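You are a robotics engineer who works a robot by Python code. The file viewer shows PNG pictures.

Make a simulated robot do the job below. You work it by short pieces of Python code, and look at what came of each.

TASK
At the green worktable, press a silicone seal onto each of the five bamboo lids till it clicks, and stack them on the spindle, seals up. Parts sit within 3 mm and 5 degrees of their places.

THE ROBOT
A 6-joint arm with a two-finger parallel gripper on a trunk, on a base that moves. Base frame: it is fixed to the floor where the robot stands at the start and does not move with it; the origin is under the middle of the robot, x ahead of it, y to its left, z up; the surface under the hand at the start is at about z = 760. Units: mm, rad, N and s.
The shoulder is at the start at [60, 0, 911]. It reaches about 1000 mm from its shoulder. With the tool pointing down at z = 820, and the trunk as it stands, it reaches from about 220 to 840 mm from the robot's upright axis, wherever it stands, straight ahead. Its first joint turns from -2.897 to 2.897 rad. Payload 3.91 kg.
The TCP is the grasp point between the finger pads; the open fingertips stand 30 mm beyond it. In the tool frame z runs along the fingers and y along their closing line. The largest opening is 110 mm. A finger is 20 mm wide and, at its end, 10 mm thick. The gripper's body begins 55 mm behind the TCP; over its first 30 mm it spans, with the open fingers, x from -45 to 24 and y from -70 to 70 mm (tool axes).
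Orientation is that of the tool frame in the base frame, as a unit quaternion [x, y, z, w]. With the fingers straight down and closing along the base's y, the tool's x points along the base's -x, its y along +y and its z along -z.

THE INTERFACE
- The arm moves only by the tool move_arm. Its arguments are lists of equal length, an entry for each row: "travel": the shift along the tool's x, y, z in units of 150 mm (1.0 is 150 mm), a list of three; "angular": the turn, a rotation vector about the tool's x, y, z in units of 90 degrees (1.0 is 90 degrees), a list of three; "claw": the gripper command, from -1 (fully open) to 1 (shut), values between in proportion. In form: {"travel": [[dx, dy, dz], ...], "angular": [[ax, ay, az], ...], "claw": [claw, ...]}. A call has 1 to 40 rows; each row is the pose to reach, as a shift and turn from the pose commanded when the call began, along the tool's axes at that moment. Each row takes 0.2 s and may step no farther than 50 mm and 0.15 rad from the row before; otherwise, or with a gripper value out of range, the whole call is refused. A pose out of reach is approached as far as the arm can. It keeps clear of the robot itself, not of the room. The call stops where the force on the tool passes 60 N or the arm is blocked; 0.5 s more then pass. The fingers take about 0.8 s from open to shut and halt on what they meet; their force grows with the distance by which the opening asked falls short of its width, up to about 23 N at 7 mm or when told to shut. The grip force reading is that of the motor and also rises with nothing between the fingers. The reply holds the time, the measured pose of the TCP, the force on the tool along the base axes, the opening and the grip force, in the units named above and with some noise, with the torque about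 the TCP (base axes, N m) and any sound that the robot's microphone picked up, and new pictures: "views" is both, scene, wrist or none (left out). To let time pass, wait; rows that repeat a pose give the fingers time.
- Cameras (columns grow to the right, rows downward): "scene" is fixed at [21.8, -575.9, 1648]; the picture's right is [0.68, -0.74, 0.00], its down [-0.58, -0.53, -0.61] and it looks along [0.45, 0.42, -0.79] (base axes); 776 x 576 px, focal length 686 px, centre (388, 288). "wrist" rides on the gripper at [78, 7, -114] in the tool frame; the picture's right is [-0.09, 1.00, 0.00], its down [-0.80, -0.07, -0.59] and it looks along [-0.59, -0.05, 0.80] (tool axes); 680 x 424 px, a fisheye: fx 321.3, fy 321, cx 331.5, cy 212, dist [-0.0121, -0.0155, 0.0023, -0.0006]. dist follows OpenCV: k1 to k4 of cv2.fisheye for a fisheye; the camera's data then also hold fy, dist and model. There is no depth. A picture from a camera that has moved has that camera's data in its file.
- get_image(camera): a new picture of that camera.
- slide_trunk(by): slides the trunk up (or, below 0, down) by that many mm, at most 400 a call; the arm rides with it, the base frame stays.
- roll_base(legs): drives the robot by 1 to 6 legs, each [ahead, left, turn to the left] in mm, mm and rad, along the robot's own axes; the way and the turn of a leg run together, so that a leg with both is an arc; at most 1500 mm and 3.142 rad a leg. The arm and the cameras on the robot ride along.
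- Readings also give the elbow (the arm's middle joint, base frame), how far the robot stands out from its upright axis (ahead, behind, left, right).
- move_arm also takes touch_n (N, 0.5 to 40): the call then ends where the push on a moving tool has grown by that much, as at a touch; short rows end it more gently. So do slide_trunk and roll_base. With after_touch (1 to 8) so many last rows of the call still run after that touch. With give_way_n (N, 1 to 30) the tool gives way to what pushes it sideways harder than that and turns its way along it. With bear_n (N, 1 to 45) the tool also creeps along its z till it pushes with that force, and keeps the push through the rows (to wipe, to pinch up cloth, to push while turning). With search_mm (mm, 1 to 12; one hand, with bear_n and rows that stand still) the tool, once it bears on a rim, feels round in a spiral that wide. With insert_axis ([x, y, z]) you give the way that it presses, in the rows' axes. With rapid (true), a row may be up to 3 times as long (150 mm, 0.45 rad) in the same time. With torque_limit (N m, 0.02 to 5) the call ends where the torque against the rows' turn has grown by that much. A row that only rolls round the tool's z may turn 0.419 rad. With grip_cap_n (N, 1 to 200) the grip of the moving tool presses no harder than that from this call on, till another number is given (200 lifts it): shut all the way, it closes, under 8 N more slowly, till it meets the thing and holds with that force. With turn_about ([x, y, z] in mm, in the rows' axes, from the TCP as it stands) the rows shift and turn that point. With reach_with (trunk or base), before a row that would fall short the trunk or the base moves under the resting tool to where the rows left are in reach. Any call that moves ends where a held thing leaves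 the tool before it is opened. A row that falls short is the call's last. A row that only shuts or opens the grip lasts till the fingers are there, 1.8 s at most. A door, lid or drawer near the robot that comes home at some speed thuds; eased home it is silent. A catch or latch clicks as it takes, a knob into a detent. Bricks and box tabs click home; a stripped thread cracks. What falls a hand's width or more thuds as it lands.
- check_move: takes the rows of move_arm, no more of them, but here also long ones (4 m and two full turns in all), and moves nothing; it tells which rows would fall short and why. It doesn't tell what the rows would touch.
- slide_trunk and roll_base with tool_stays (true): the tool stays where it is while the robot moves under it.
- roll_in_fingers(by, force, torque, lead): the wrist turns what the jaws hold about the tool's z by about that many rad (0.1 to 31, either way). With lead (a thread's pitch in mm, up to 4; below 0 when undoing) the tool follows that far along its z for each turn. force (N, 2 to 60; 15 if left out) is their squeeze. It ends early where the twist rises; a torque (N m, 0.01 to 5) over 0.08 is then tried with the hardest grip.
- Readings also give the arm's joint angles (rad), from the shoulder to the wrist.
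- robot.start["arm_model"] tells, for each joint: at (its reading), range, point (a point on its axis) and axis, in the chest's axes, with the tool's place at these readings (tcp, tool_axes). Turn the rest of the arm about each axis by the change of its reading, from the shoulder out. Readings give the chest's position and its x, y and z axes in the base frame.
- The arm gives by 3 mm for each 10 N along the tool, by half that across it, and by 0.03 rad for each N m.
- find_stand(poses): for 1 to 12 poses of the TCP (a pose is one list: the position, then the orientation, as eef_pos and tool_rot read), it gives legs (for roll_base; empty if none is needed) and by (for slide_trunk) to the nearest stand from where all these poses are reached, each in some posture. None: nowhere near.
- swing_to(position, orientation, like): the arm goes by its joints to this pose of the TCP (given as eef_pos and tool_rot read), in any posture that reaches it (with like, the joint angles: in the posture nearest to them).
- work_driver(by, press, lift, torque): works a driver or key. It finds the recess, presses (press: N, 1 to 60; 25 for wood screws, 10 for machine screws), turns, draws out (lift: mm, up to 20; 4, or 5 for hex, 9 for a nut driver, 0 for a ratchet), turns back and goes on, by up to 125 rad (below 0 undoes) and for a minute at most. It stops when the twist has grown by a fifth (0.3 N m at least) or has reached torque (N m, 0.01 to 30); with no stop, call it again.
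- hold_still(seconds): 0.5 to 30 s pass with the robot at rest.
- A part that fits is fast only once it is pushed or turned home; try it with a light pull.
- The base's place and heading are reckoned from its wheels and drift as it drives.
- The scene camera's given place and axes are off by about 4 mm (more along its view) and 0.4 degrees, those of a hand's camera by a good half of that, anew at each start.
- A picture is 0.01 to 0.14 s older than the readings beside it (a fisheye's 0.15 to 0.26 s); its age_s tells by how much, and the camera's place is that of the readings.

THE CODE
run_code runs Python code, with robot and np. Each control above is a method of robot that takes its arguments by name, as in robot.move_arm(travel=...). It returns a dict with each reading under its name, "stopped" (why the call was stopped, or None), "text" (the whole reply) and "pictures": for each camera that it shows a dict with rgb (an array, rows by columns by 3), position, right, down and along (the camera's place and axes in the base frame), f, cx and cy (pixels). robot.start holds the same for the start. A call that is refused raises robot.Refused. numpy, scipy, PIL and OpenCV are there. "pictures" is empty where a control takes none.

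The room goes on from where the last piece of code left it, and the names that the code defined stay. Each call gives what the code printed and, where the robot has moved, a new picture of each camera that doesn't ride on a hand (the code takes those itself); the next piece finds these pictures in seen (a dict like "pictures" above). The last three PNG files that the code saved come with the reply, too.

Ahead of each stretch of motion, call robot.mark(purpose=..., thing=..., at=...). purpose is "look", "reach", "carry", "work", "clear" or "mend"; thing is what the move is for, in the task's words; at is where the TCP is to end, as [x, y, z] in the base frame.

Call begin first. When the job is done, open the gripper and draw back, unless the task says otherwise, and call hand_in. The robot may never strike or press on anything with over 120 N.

Request:
begin()

```text
The code runs in /workdir/runs/start0.
time: 0.0
eef_pos: [486.2, 180.9, 1042.6]
tool_rot: [0.0, 1.0, 0.0, 0.0]
contact_force: [1.8, -0.2, -0.6]
wrist_torque: [-0.02, -0.02, 0.03]
width: 109.8
gripper_force: 0.2
joint angles: [-0.541, 0.358, 0.0, 1.304, 0.0, 1.48, 0.541]
elbow: [149.9, 52.8, 1331.7]
trunk travel left (down, up): [-326.0, 214.0]
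robot x, y, heading: [0.9, -0.6, -0.001]
stands out: [535.0, 280.0, 285.0, 280.0]
chest position: [1.1, 0.1, 912.5]
chest axes: [[1.0, 0.0, -0.0007], [0.0, 1.0, -0.0006], [0.0007, 0.0006, 1.0]]
at 0 s; pictures: scene
```

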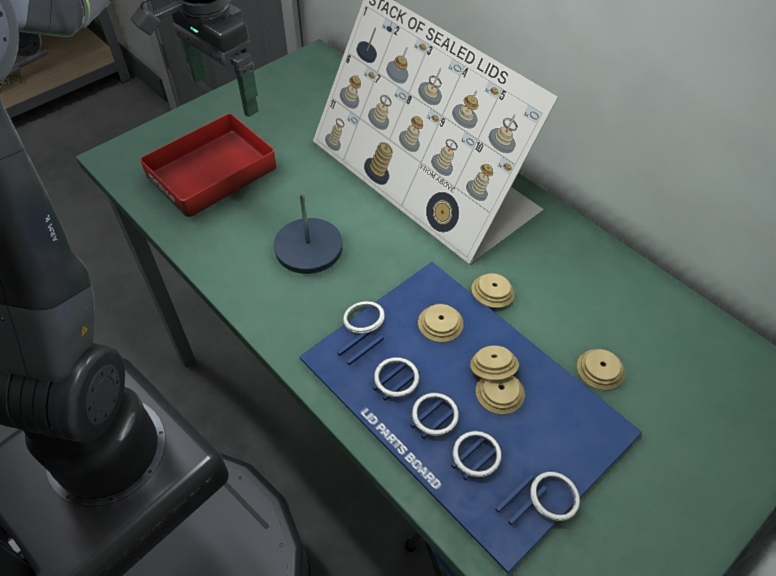

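```python
from PIL import Image
import cv2
print(robot.start.keys())
print(robot.start['arm_model'])
s=robot.get_image(camera='scene'); print(s.keys()); 
sp=s['pictures']['scene']; print({k:v for k,v in sp.items() if k!='rgb'})
w=robot.get_image(camera='wrist'); wp=w['pictures']['wrist']; print({k:v for k,v in wp.items() if k!='rgb'})
def save(rgb,name,box=None,z=2):
    im=Image.fromarray(np.asarray(rgb).astype(np.uint8))
    if box: im=im.crop(box)
    im=im.resize((int(im.width*z),int(im.height*z)),Image.BICUBIC); im.save(name)
save(sp['rgb'],'a.png',(300,0,570,270),4)
save(sp['rgb'],'b.png',(290,250,660,576),4)
save(wp['rgb'],'c.png',None,2)
```

```text
dict_keys(['stopped', 'text', 'time', 'eef_pos', 'tool_rot', 'contact_force', 'wrist_torque', 'width', 'gripper_force', 'joint angles', 'elbow', 'trunk travel left (down, up)', 'robot x, y, heading', 'stands out', 'chest position', 'chest axes', 'pictures', 'arm_model'])
{'at': [-0.5414, 0.35692, 0.0, 1.30446, 0.0, 1.48021, 0.5414], 'range': [[-2.86234, 2.86234], [-1.46608, 2.05949], [0.0, 0.0], [0.03491, 2.6529], [-2.86234, 2.86234], [-2.00713, 2.00713], [-3.00197, 3.00197]], 'point': [[59.5, -0.4, -179.8], [59.4, -0.5, 0.2], [97.9, 22.6, 121.1], [147.7, 52.5, 420.6], [242.2, 109.3, 360.5], [484.7, 179.2, 338.6], [484.7, 179.2, 268.6]], 'axis': [[0.0007, 0.0006, -1.0], [-0.5153, 0.857, 0.0002], [0.0, 0.0, 0.0], [-0.5153, 0.857, 0.0002], [0.8536, 0.5132, -0.0896], [-0.5153, 0.857, 0.0001], [0.0007, 0.0006, -1.0]], 'slides': [False, False, False, False, False, False, False], 'tcp': [484.8, 179.3, 133.6], 'tool_axes': [[-1.0, 0.0, -0.0007], [0.0, 1.0, 0.0006], [0.0007, 0.0006, -1.0]]}
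dict_keys(['stopped', 'text', 'taken', 'pictures'])
{'position': array([  21.8, -575.9, 1648. ]), 'right': array([ 0.6777, -0.7353,  0.    ]), 'down': array([-0.5804, -0.5349, -0.614 ]), 'along': array([ 0.4515,  0.4161, -0.7893]), 'f': 685.9, 'cx': 388.0, 'cy': 288.0, 'age_s': 0.038}
{'position': array([ 409.5,  188.5, 1157.1]), 'right': array([8.650e-02, 9.962e-01, 4.000e-04]), 'down': array([ 0.8021, -0.0699,  0.5931]), 'along': array([ 0.5909, -0.051 , -0.8052]), 'f': 321.3, 'cx': 331.5, 'cy': 212.0, 'fy': 321.0, 'dist': array([-0.0121, -0.0155,  0.0023, -0.0006]), 'model': 'fisheye', 'age_s': 0.197}
at 0 s; pictures: a.png, b.png, c.png
```

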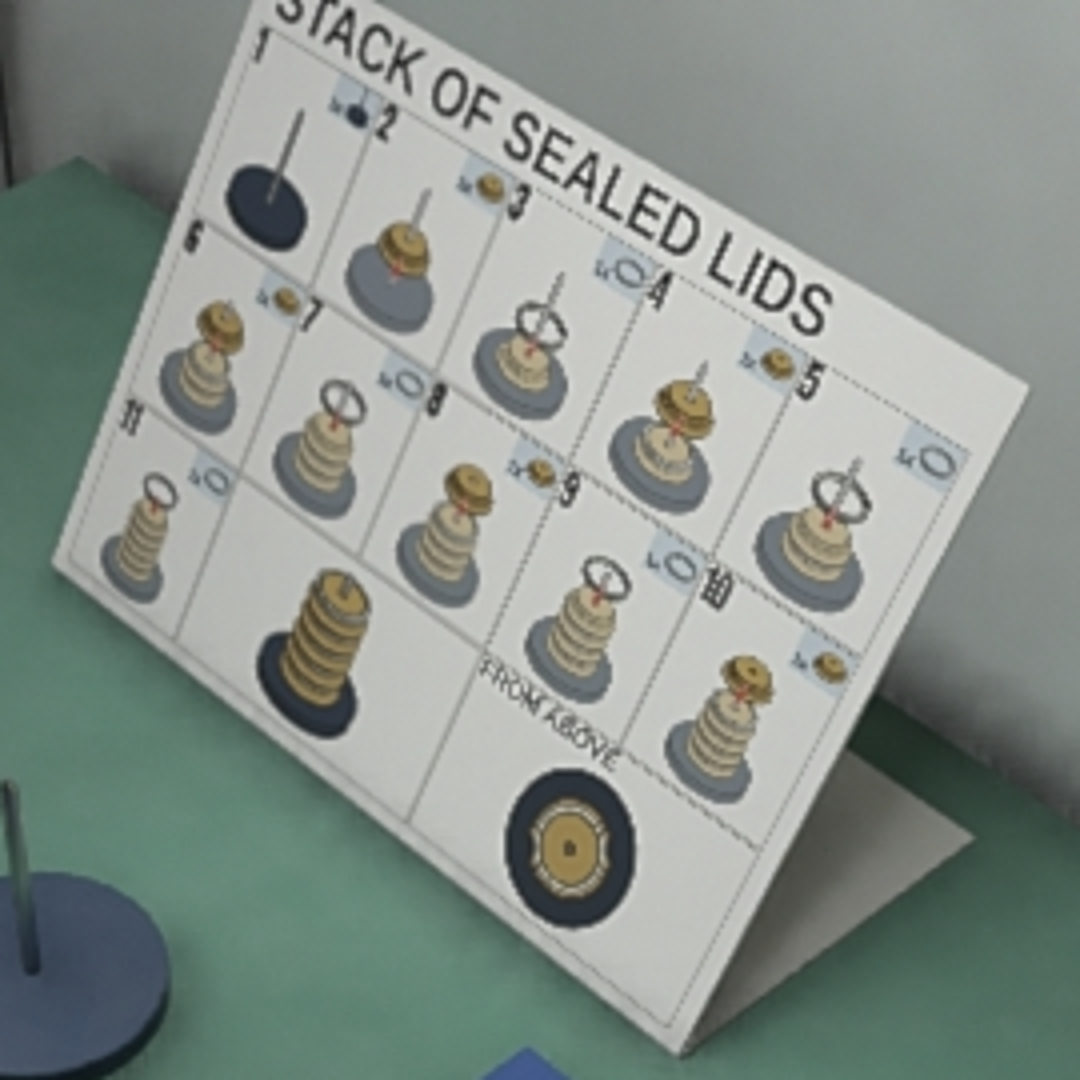

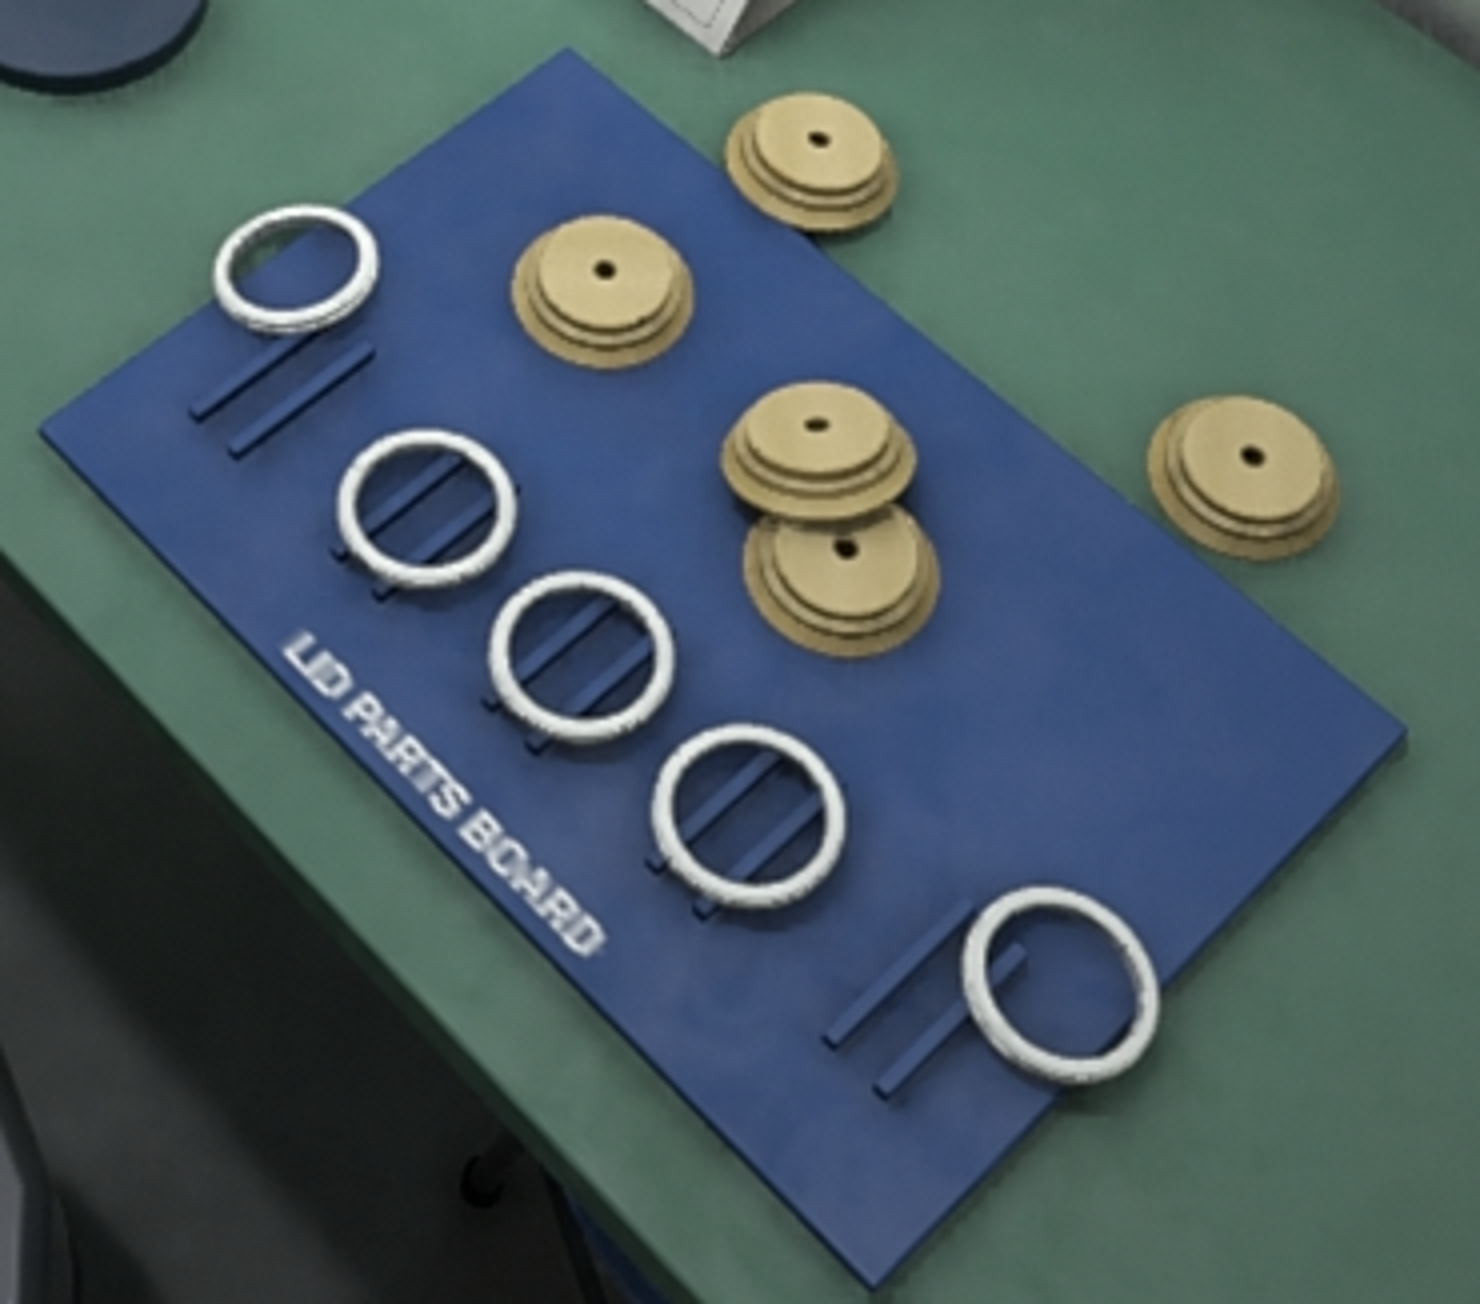

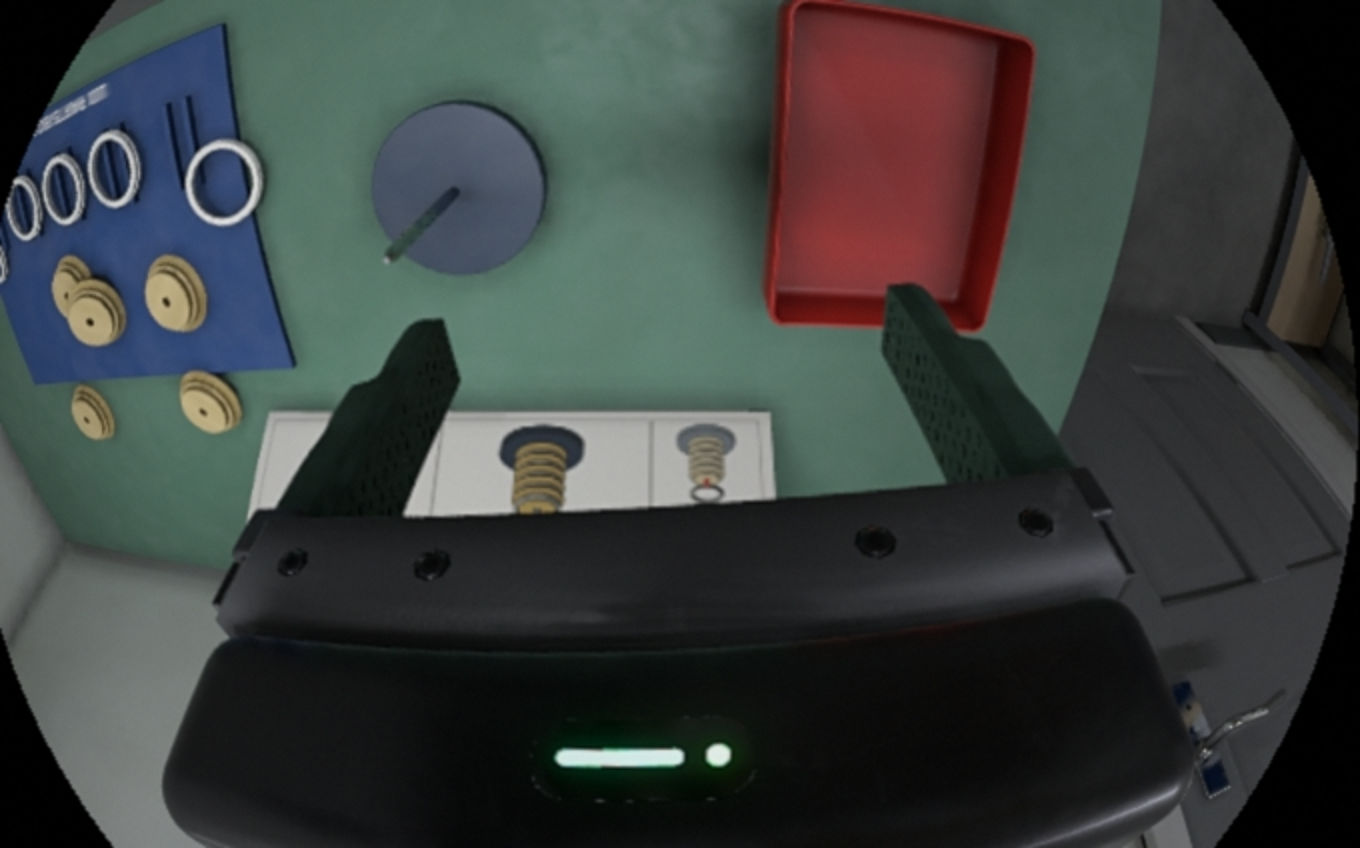

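```python
import time
from scipy.spatial.transform import Rotation as Rot
from scipy.optimize import least_squares
def camR(p):
    R=np.array([p['right'],p['down'],p['along']],float).T
    u,_,vt=np.linalg.svd(R); return u@vt
def proj(p,P):
    P=np.atleast_2d(np.asarray(P,float)); c=(P-p['position'])@camR(p)
    if p.get('model')=='fisheye':
        r=np.hypot(c[:,0],c[:,1]); th=np.arctan2(r,c[:,2]); k=p['dist']
        td=th*(1+k[0]*th**2+k[1]*th**4+k[2]*th**6+k[3]*th**8); s=td/np.maximum(r,1e-9)
        return np.stack([p['f']*c[:,0]*s+p['cx'],p['fy']*c[:,1]*s+p['cy']],1)
    return np.stack([p['f']*c[:,0]/c[:,2]+p['cx'],p['f']*c[:,1]/c[:,2]+p['cy']],1)
def ray(p,uv):
    u,v=uv
    if p.get('model')=='fisheye':
        x=(u-p['cx'])/p['f']; y=(v-p['cy'])/p['fy']; td=np.hypot(x,y); th=td; k=p['dist']
        for _ in range(30): th=td/(1+k[0]*th**2+k[1]*th**4+k[2]*th**6+k[3]*th**8)
        d=np.array([x/td*np.sin(th),y/td*np.sin(th),np.cos(th)])
    else:
        d=np.array([(u-p['cx'])/p['f'],(v-p['cy'])/p['f'],1]); d/=np.linalg.norm(d)
    return camR(p)@d
def atz(p,uv,z):
    d=ray(p,uv); return p['position']+d*(z-p['position'][2])/d[2]
def tri(obs):
    A=np.zeros((3,3)); b=np.zeros(3)
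    for p,uv in obs:
        d=ray(p,uv); M=np.eye(3)-np.outer(d,d); A+=M; b+=M@p['position']
    X=np.linalg.solve(A,b)
    return X,[np.linalg.norm(np.cross(X-p['position'],ray(p,uv))) for p,uv in obs]
def grab(cam,n=6):
    ps=[robot.get_image(camera=cam)['pictures'][cam] for _ in range(n)]
    p=dict(ps[-1]); p['rgb']=np.mean([q['rgb'].astype(float) for q in ps],0)
    for k in ['position','right','down','along']: p[k]=np.mean([q[k] for q in ps],0)
    return p
S0=grab('scene',10); W0=grab('wrist',10)
np.set_printoptions(precision=2,suppress=True,linewidth=160)
save(S0['rgb'],'a.png',(260,180,400,340),8)
save(W0['rgb'],'b.png',(0,0,290,230),5)
save(S0['rgb'],'c.png',(400,260,640,430),6)
```

```text
at 0 s; pictures: a.png, b.png, c.png
```

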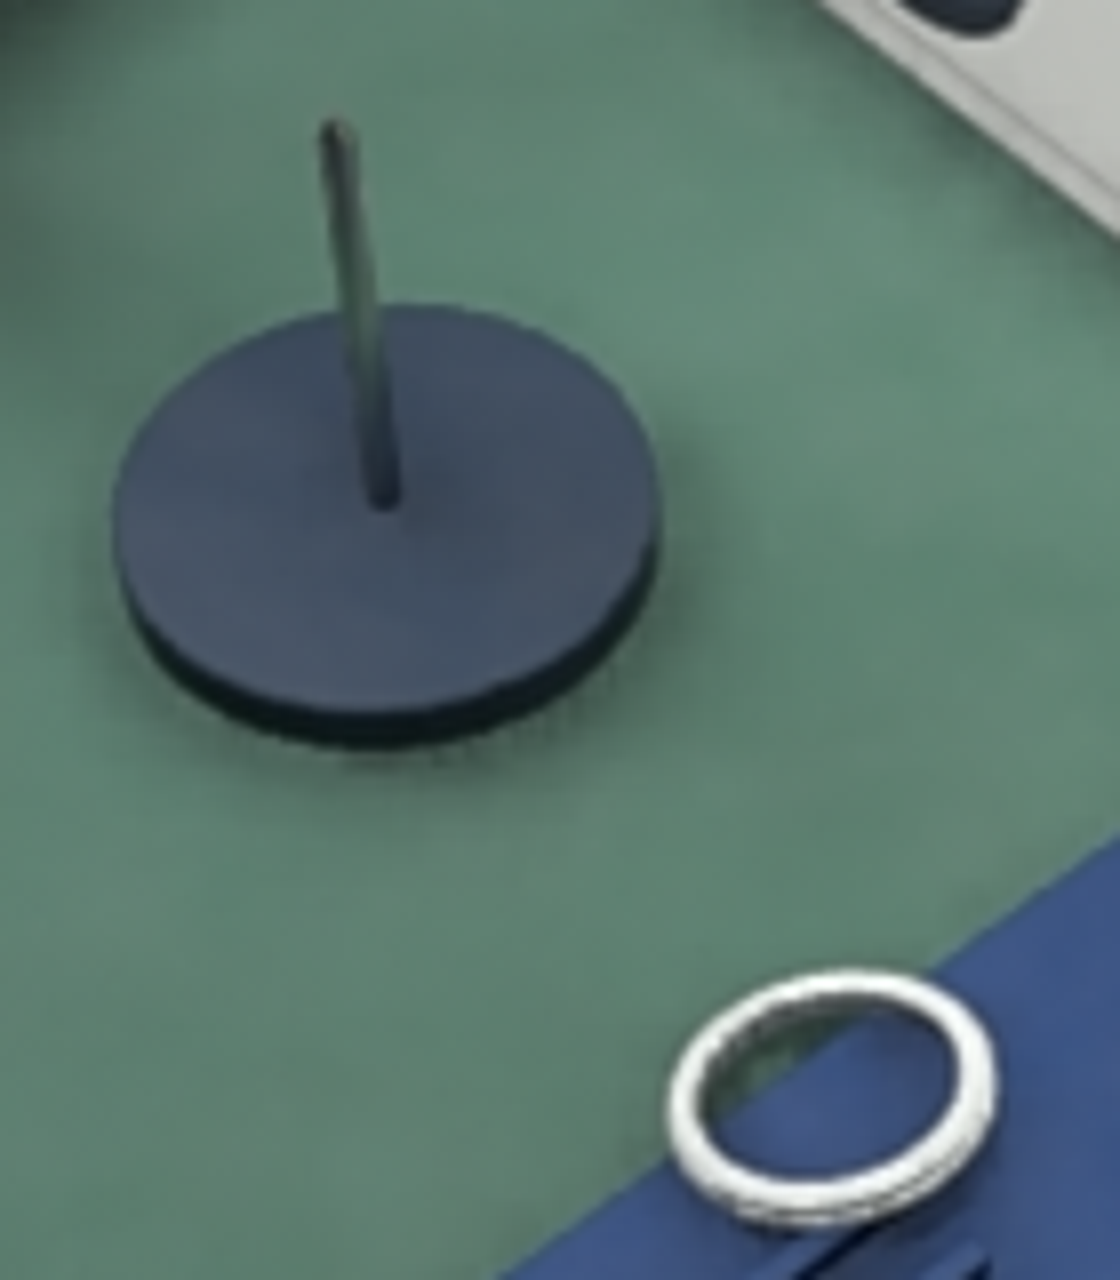

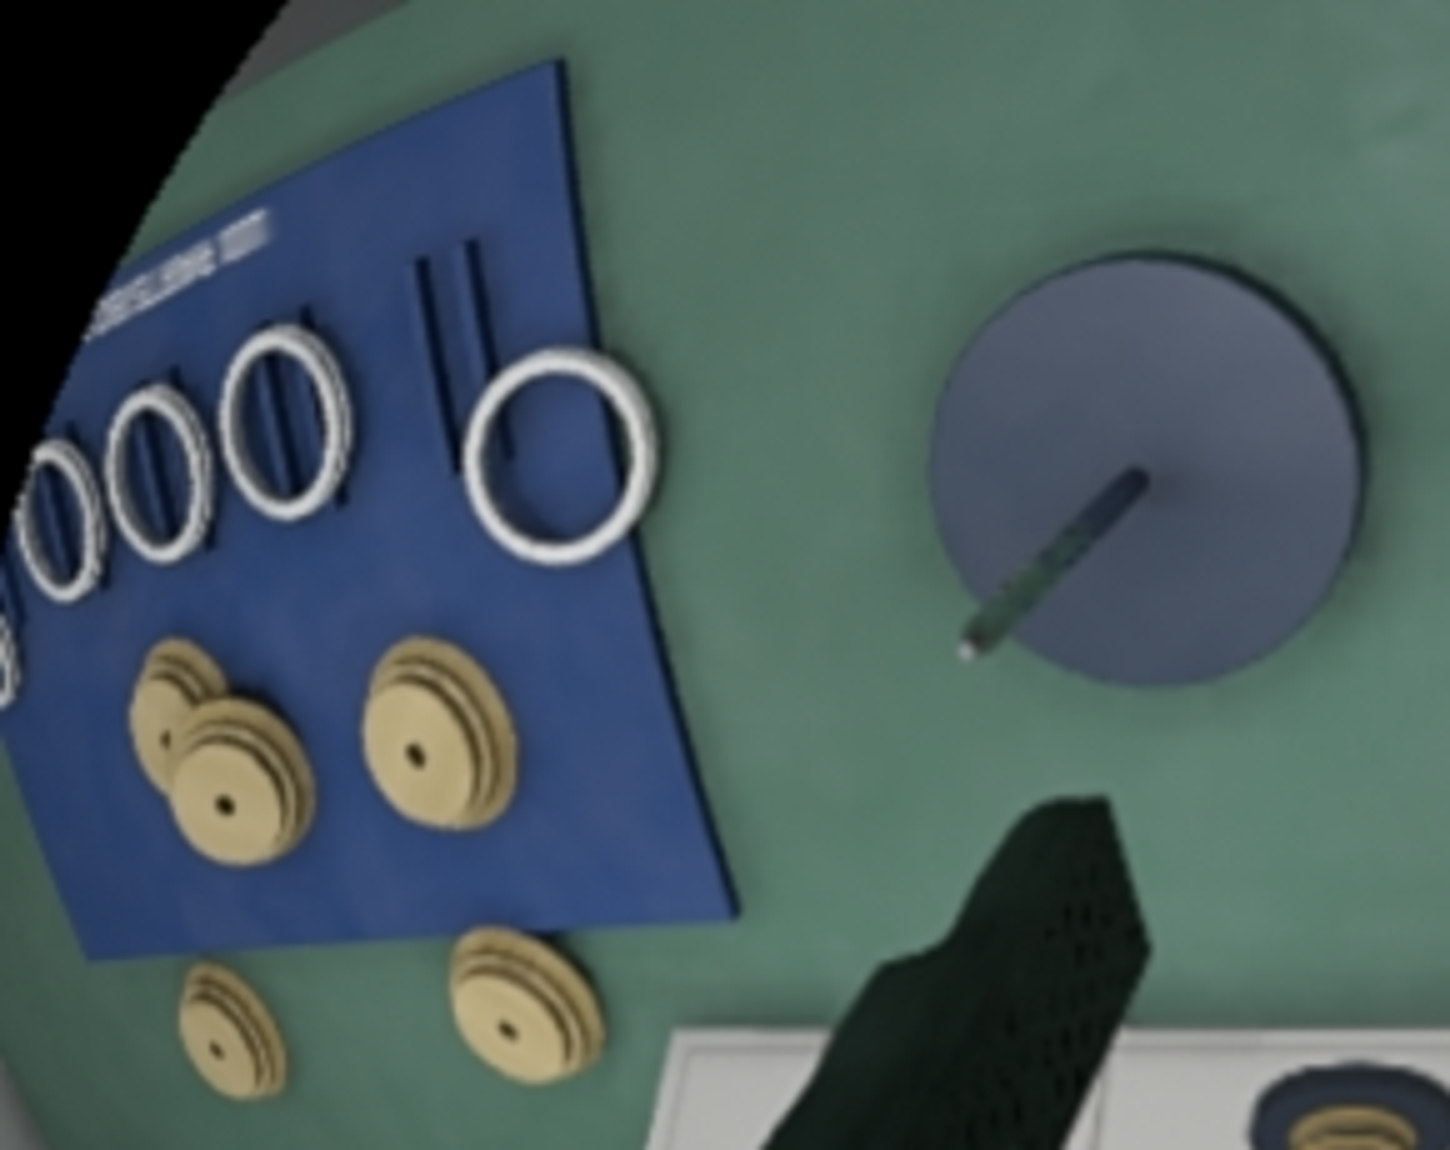

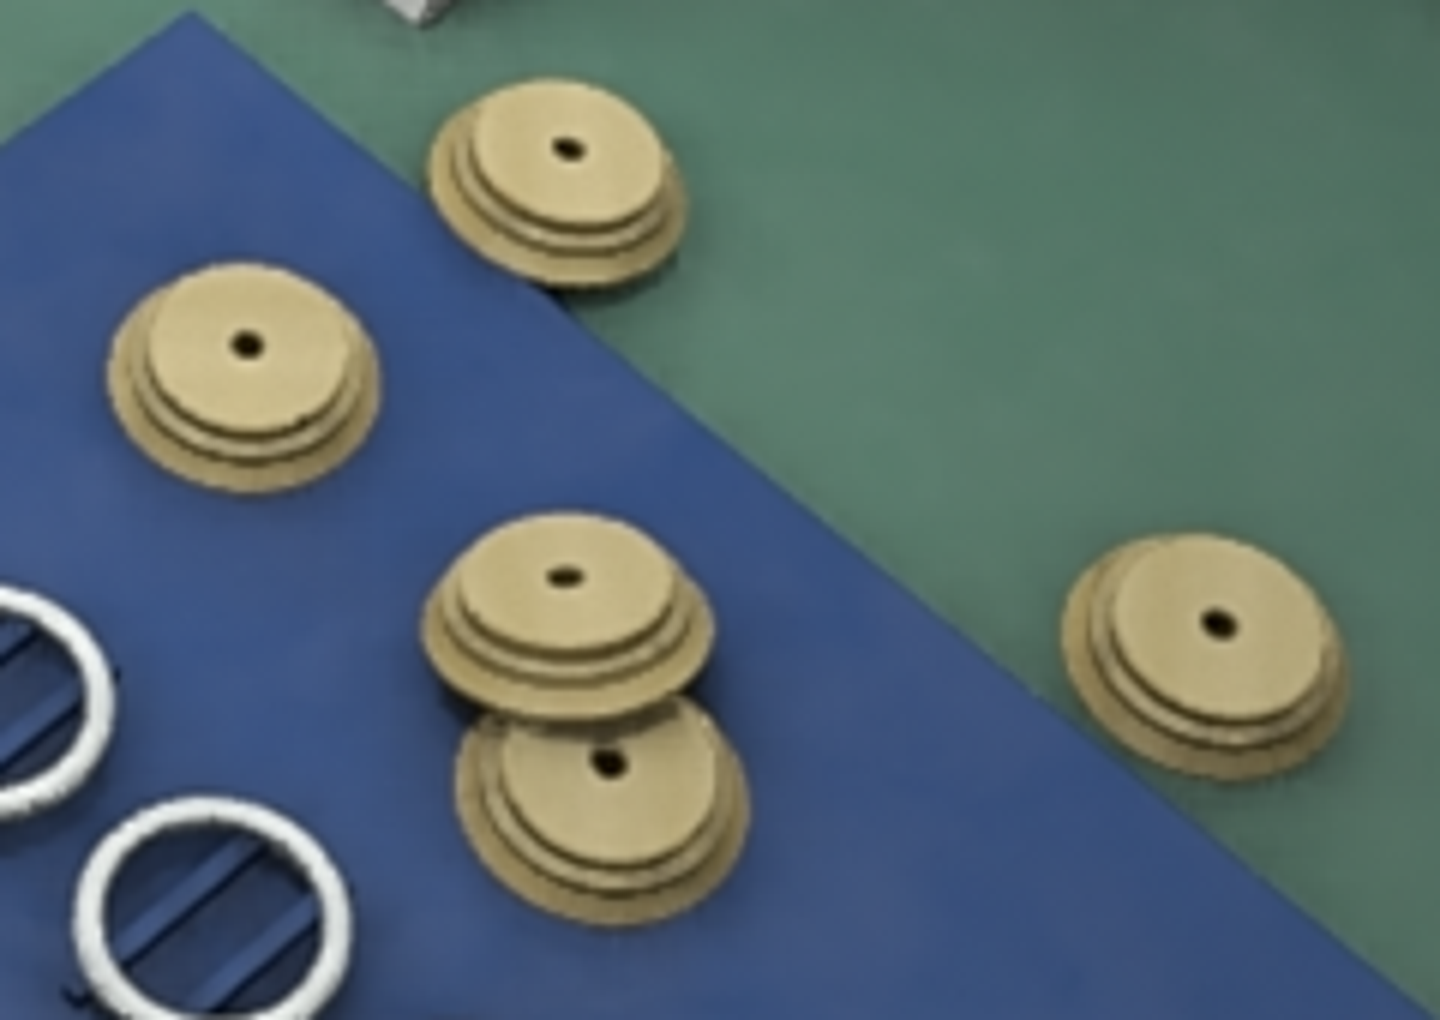

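```python
def px(x0,y0,z): return lambda X,Y:(x0+X/z-0.5,y0+Y/z-0.5)
a=px(260,180,8); b=px(0,0,5); c=px(400,260,6); d=px(290,250,4)
pairs={'tip':(a(335,124),b(966,652)),'rodbase':(a(383,497),b(1138,478)),
'L1':(c(247,344),b(415,754)),'L2':(c(567,148),b(507,1030)),'L3':(c(565,576),b(225,804)),'L4':(c(609,762),b(167,741)),'L5':(c(1218,623),b(216,1050)),
'bc1':(d(40,428),b(558,60)),'bc2':(d(568,47),b(733,917)),'bc3':(d(1406,731),b(86,962)),
'R1':(d(297,266),b(558,457)),'R2':(d(427,505),b(282,423)),'R3':(d(582,655),b(156,474)),'R4':(d(749,813),b(56,521))}
for k,(u,v) in pairs.items():
    X,e=tri([(S0,u),(W0,v)]); print(k,X,np.round(e,1))
for nm,z,pts in [('base',772,[a(113,520),a(660,500)]),('lid flange',772,[c(108,375),c(383,380)]),('lid top',785,[c(149,345),c(349,350)]),('ring out',778,[d(487,655),d(677,655)]),('ring in',778,[d(508,655),d(657,655)])]:
    P=[atz(S0,q,z) for q in pts]; print(nm,np.linalg.norm(P[0]-P[1]))
print(atz(S0,d(1061,983),772), atz(S0,d(873,1286),765))
print('card',atz(S0,(470,263),760),atz(S0,(313,143),760),atz(S0,(543,209),760))
```

```text
tip [499.38  49.24 888.92] [0.4 0.4]
rodbase [498.54  50.83 778.13] [1.3 1.3]
L1 [ 527.11 -219.43  786.13] [1.1 1.1]
L2 [ 637.17 -239.29  781.5 ] [1.2 1.2]
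L3 [ 520.78 -324.9   795.54] [1.2 1.2]
L4 [ 492.21 -361.44  785.6 ] [1. 1.]
L5 [ 630.67 -446.28  776.15] [1.1 1.1]
bc1 [ 338.12 -101.78  767.04] [0.7 0.7]
bc2 [ 614.54 -127.04  767.27] [1.9 1.9]
bc3 [ 578.15 -544.78  765.77] [0.2 0.2]
R1 [ 452.69 -126.02  776.49] [1.2 1.2]
R2 [ 405.64 -237.33  781.24] [1. 1.]
R3 [ 398.13 -317.78  780.44] [0.9 0.9]
R4 [ 391.09 -397.54  780.66] [0.8 0.8]
base 116.28250537160953
lid flange 71.31921290908438
lid top 51.36944022779731
ring out 66.83790635371471
ring in 52.41498975032988
[ 417.99 -507.86  772.  ] [ 301.57 -519.13  765.  ]
card [ 662.88 -173.31  760.  ] [695.16 244.91 760.  ] [ 851.61 -190.89  760.  ]
at 0 s; pictures: none, as the robot has not moved
```

```python
for i in range(4):
    r=robot.get_image(camera='wrist'); p=r['pictures']['wrist']; print(p['position'],np.round(p['along'],4).tolist(),r['text'][:200])
def Rtool(yaw,tilt):
    R0=np.diag([-1.,1,-1])
    return Rot.from_euler('z',yaw,degrees=True).as_matrix()@Rot.from_euler('y',tilt,degrees=True).as_matrix()@R0
print(Rtool(45,30))
ST={'p':np.array(robot.start['eef_pos'],float),'R':Rot.from_quat(robot.start['tool_rot']).as_matrix(),'claw':-1.0}
def rows(poses,claws):
    tr=[(ST['R'].T@(p-ST['p'])/150).tolist() for p,R in poses]
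    an=[(Rot.from_matrix(ST['R'].T@R).as_rotvec()/(np.pi/2)).tolist() for p,R in poses]
    return dict(travel=tr,angular=an,claw=[float(c) for c in claws])
Rt=Rtool(45,30); Rv=Rtool(45,0)
tests=[([535,-211,880],Rt),([535,-211,797],Rt),([507,58,930],Rt),([507,58,805],Rt),([413,-230,805],Rt),([638,-438,792],Rt),([638,-438,900],Rt),([418,-508,795],Rv),([637,-239,795],Rv),([499,50,940],Rv)]
print(robot.check_move(**rows([(np.array(p,float),R) for p,R in tests],[-1]*len(tests)))['text'])
save(S0['rgb'],'a.png',(120,0,300,130),7)
save(W0['rgb'],'b.png',(120,130,300,280),7)
save(W0['rgb'],'c.png',(400,120,580,270),7)
```

```text
[ 409.5  188.5 1157.1] [0.5909, -0.051, -0.8052] taken
[ 409.5  188.5 1157.1] [0.5909, -0.051, -0.8052] taken
[ 409.5  188.5 1157.1] [0.5909, -0.051, -0.8052] taken
[ 409.5  188.5 1157.1] [0.5909, -0.051, -0.8052] taken
[[-0.61 -0.71 -0.35]
 [-0.61  0.71 -0.35]
 [ 0.5   0.   -0.87]]
every row is in reach
at 0 s; pictures: scene, a.png, b.png, c.png
```

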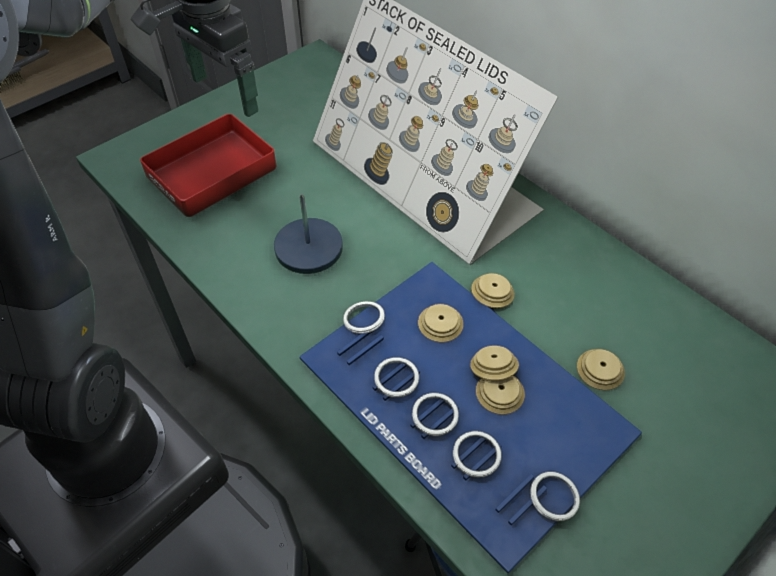

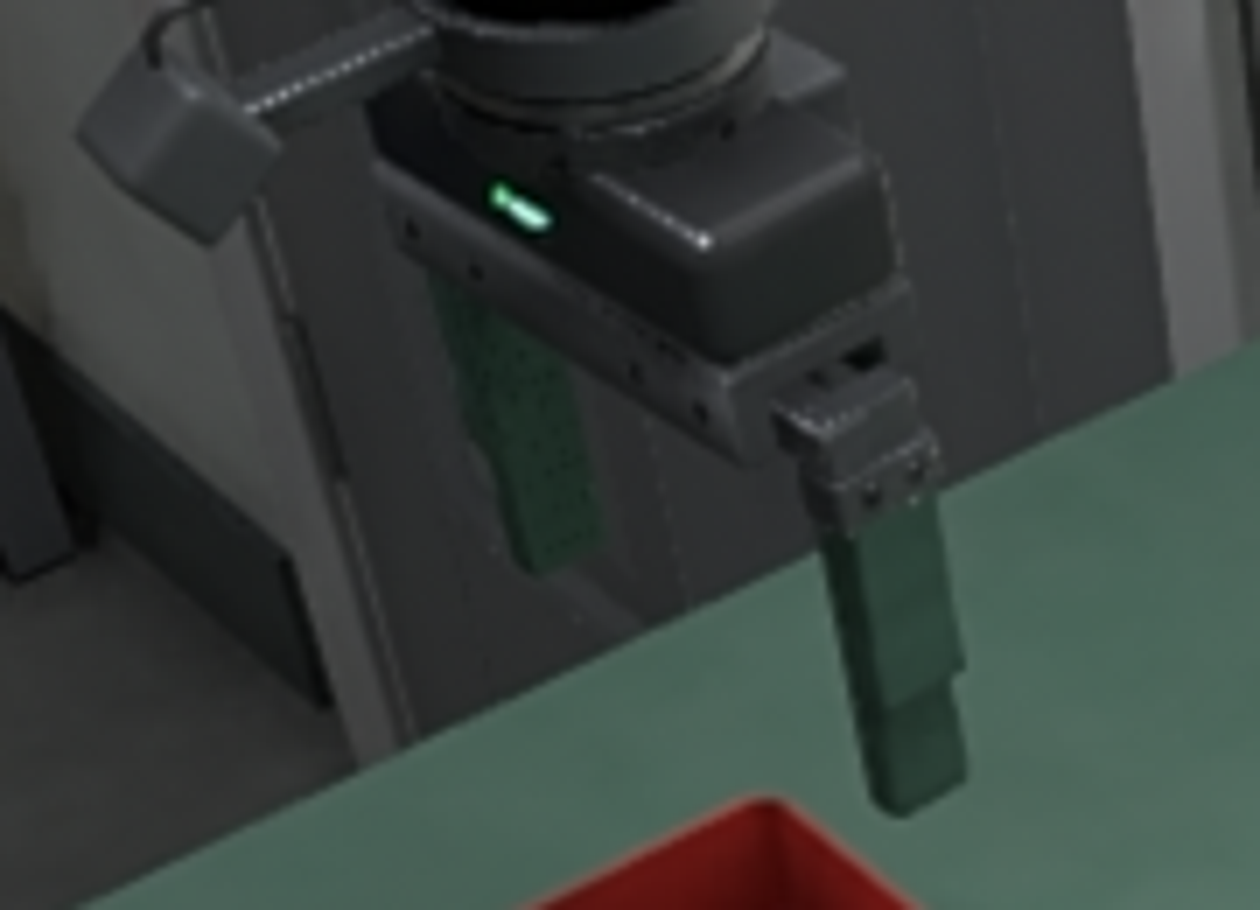

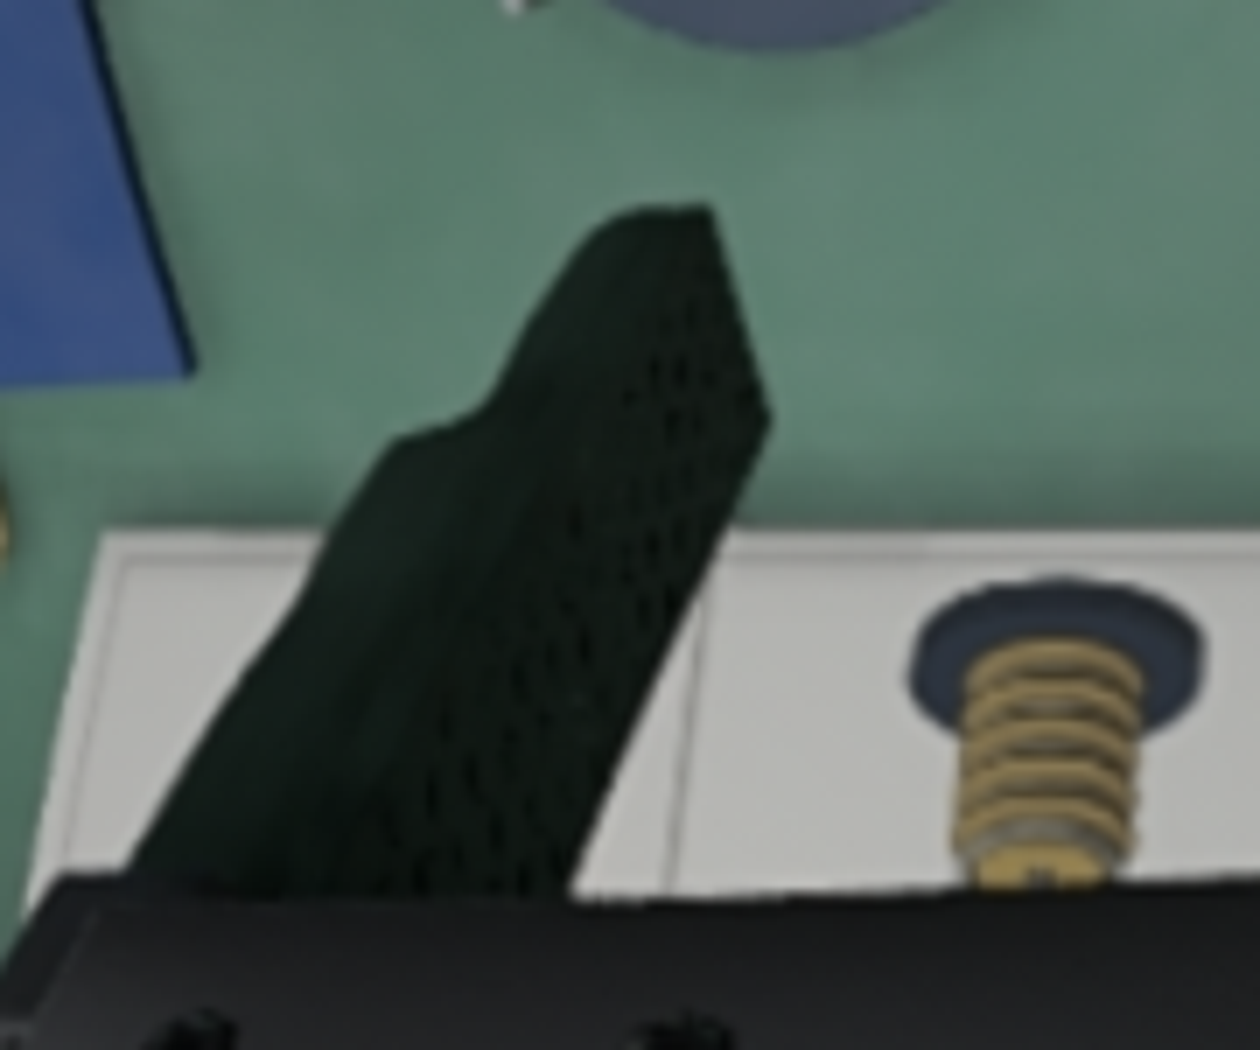

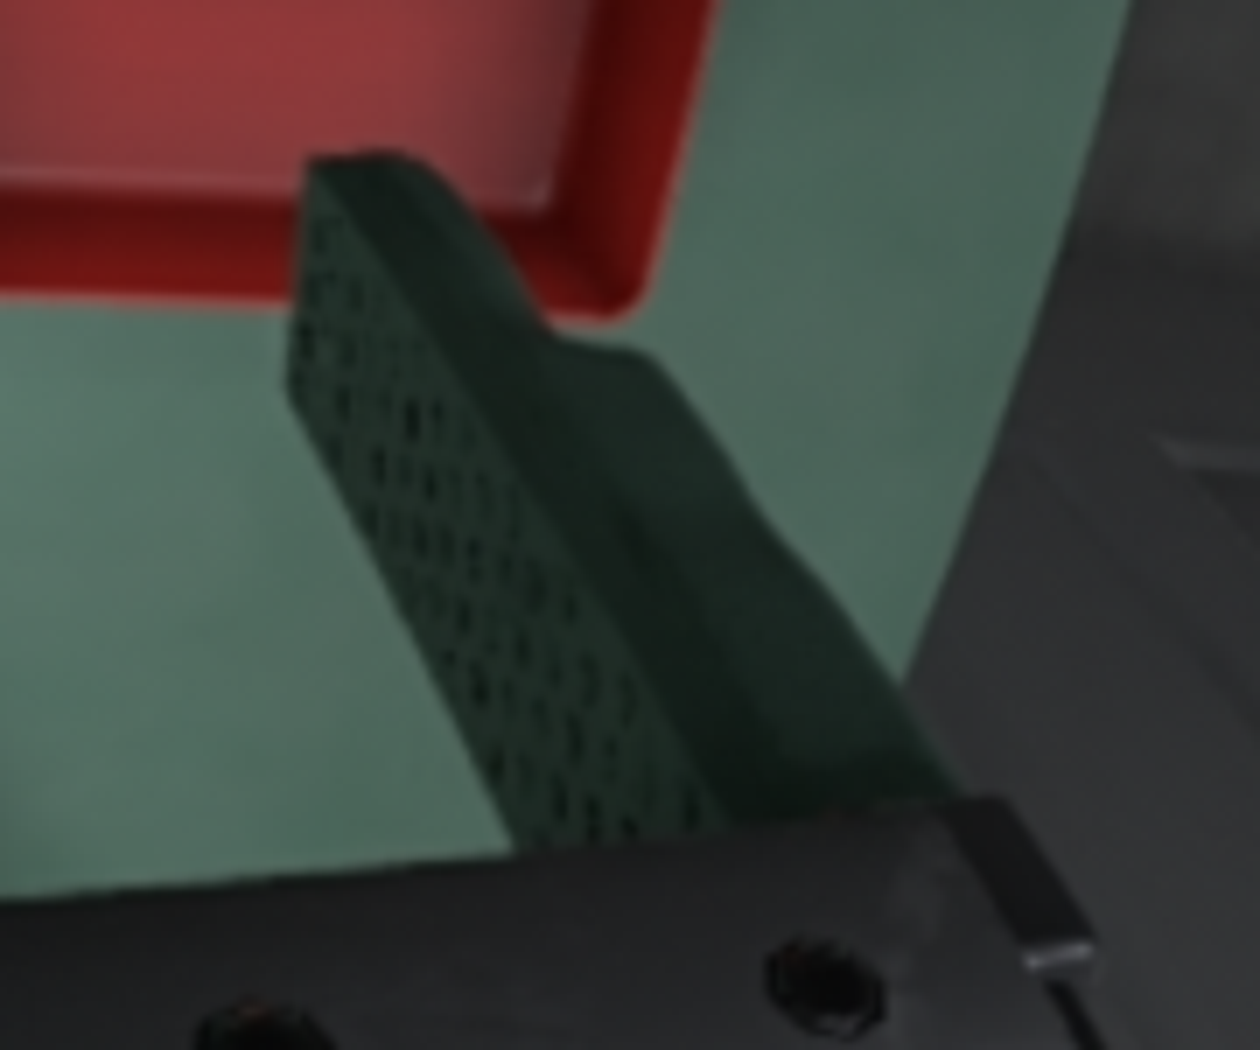

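```python
from scipy.spatial.transform import Slerp
LOG=[]; VIEWS={'W0':W0}
def w2c(w): return 1-2*w/110
def meas(r): return np.array(r['eef_pos'],float),Rot.from_quat(r['tool_rot']).as_matrix()
def show(r):
    p,R=meas(r)
    print('t',r['time'],'pos',p,'err',p-ST['p'],'rot err(deg)',np.degrees(Rot.from_matrix(R@ST['R'].T).as_rotvec()),'F',r['contact_force'],'T',r['wrist_torque'],'w',r['width'],'gf',r['gripper_force'],'stopped',r['stopped'])
    known=('time','eef_pos','tool_rot','contact_force','wrist_torque','width','gripper_force','joint angles','elbow','trunk travel','robot x','stands out','chest')
    for l in r['text'].split('\n'):
        if not l.startswith(known): print('   >>',l)
def plan(pts,R=None,width=None,vmax=42,acc=14,rad=50,rf=(0,1),wf=(0,1),vend=None):
    P=[ST['p']]+[np.array(q,float) for q in pts]
    dense=[P[0]]
    for i in range(1,len(P)-1):
        a_,b_,c_=P[i-1],P[i],P[i+1]; la=np.linalg.norm(a_-b_); lc=np.linalg.norm(c_-b_)
        rr=rad[i-1] if hasattr(rad,'__len__') else rad
        s=b_+(a_-b_)/la*min(rr,la*0.5); e=b_+(c_-b_)/lc*min(rr,lc*0.5)
        dense+=list(np.linspace(dense[-1],s,60)[1:])
        dense+=[(1-t)**2*s+2*t*(1-t)*b_+t*t*e for t in np.linspace(0,1,60)[1:]]
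    dense+=list(np.linspace(dense[-1],P[-1],120)[1:]); D=np.array(dense)
    s=np.r_[0,np.cumsum(np.linalg.norm(np.diff(D,axis=0),axis=1)+1e-9)]; L=s[-1]
    u=np.linspace(0,1,600); D=np.stack([np.interp(u*L,s,D[:,k]) for k in range(3)],1)
    R=ST['R'] if R is None else R
    rv=Rot.from_matrix(ST['R'].T@R).as_rotvec(); ang=np.linalg.norm(rv)
    def ramp(u,f):
        x=np.clip((u-f[0])/(f[1]-f[0]),0,1); return x if f==(0,1) else 0.5*x+0.5*x*x*(3-2*x)
    fr=ramp(u,rf)
    dm=np.maximum(np.diff(u)*L,np.diff(fr)*ang/0.13*vmax)+1e-9; m=np.r_[0,np.cumsum(dm)]; M=m[-1]
    mm=(m[1:]+m[:-1])/2; v=np.minimum(vmax,np.sqrt(2*acc*np.minimum(mm,M-mm)))
    t=np.r_[0,np.cumsum(dm/v)]; n=max(1,int(np.ceil(t[-1])))
    uu=np.interp(np.arange(1,n+1)/n*t[-1],t,u)
    poses=[(np.array([np.interp(x,u,D[:,k]) for k in range(3)]),ST['R']@Rot.from_rotvec(rv*ramp(x,rf)).as_matrix()) for x in uu]
    c1=ST['claw'] if width is None else w2c(width)
    claws=[ST['claw']+(c1-ST['claw'])*ramp(x,wf) for x in uu]
    return poses,claws
def run(poses,claws,**kw):
    r=robot.move_arm(**rows(poses,claws),**kw); LOG.append(r)
    ST['p'],ST['R']=poses[-1][0].copy(),poses[-1][1].copy(); ST['claw']=claws[-1]
    show(r)
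    if r['stopped']: ST['p'],ST['R']=meas(r)
    return r
def go(pts,R=None,width=None,opts={},**kw): return run(*plan(pts,R,width,**kw),**opts)
def snap(name,n=4):
    p=grab('wrist',n); p['tcp'],p['Rt']=meas(LOG[-1]); p['width']=LOG[-1]['width']; VIEWS[name]=p; return p
W0['tcp'],W0['Rt']=meas(robot.start); W0['width']=109.8
for sx in(10,-10):
    for sy in(-54.9,54.9): print(sx,sy,proj(W0,W0['tcp']+W0['Rt']@np.array([sx,sy,30]))[0])
print(px(120,130,7)(711,203),px(400,120,7)(307,157),px(120,130,7)(774,418),px(400,120,7)(284,392))
Rt=Rtool(45,28)
robot.mark(purpose='reach',thing='first bamboo lid',at=[533,-213,799])
r=go([[506,57,965]],Rt,width=92)
W=snap('sp1'); save(W['rgb'],'a.png',None,2)
```

```text
10 -54.9 [222.88 158.6 ]
10 54.9 [436.2  141.71]
-10 -54.9 [231.97 190.62]
-10 54.9 [433.43 175.68]
(221.07142857142856, 158.5) (443.35714285714283, 141.92857142857142) (230.07142857142856, 189.21428571428572) (440.07142857142856, 175.5)
t 3.1 pos [506.1  57.1 967.2] err [0.1 0.1 2.2] rot err(deg) [ 0.04  0.06 -0.08] F [0.6, -0.7, 0.9] T [0.01, -0.01, 0.0] w 93.0 gf 0.2 stopped None
   >> joints allow a turn about the tool's z of: [3.316, -2.443]
at 3 s; pictures: scene, a.png
```

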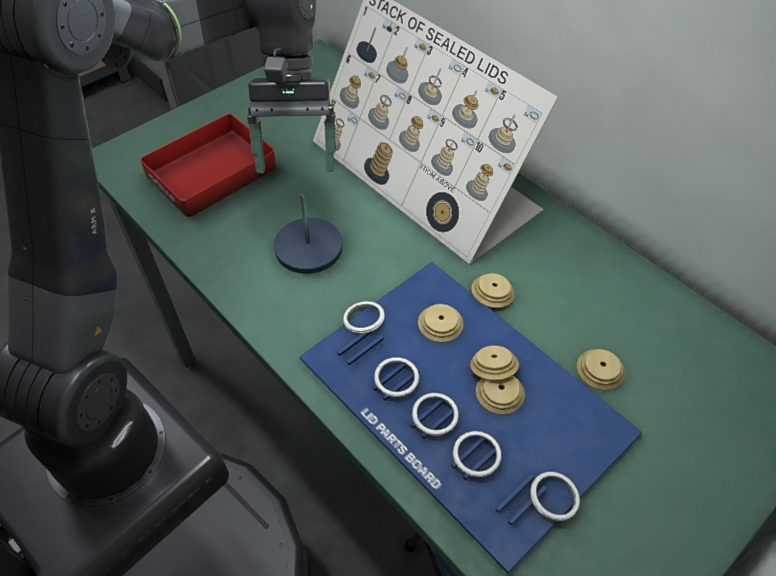

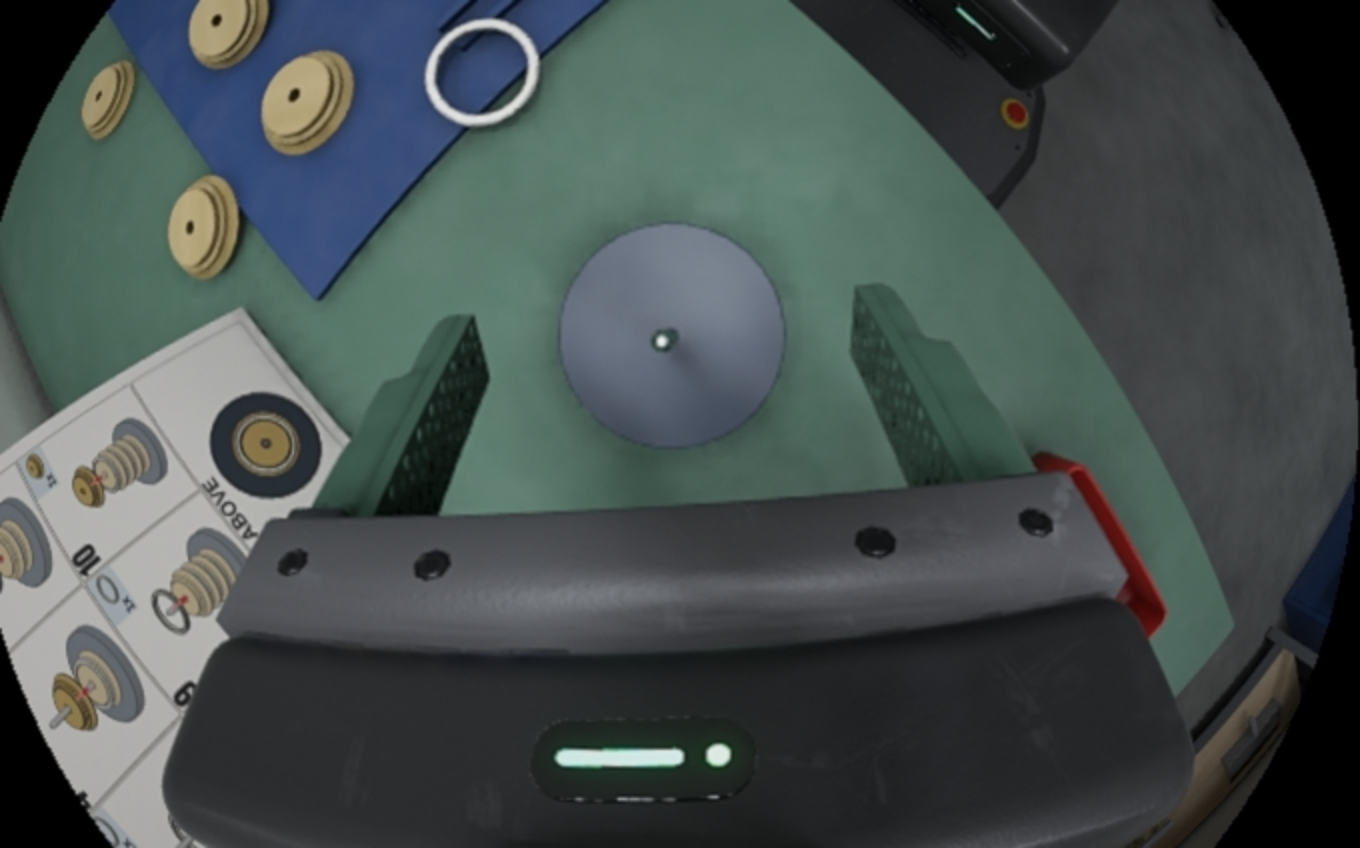

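```python
S1=grab('scene',3)
r=go([[530,-190,940],[533,-213,850]],Rt,rad=90)
W=snap('l1a'); save(W['rgb'],'a.png',None,2)
save(W['rgb'],'b.png',(30,0,420,280),3.5)
save(VIEWS['sp1']['rgb'],'c.png',(30,0,290,160),5.5)
```

```text
t 6.4 pos [ 531.2 -213.6  851. ] err [-1.8 -0.6  1. ] rot err(deg) [ 0.14  0.1  -0.1 ] F [-0.1, 0.2, 0.1] T [0.0, 0.0, 0.0] w 93.0 gf 0.0 stopped None
   >> joints allow a turn about the tool's z of: [3.665, -2.094]
at 6 s; pictures: scene, a.png, b.png, c.png
```

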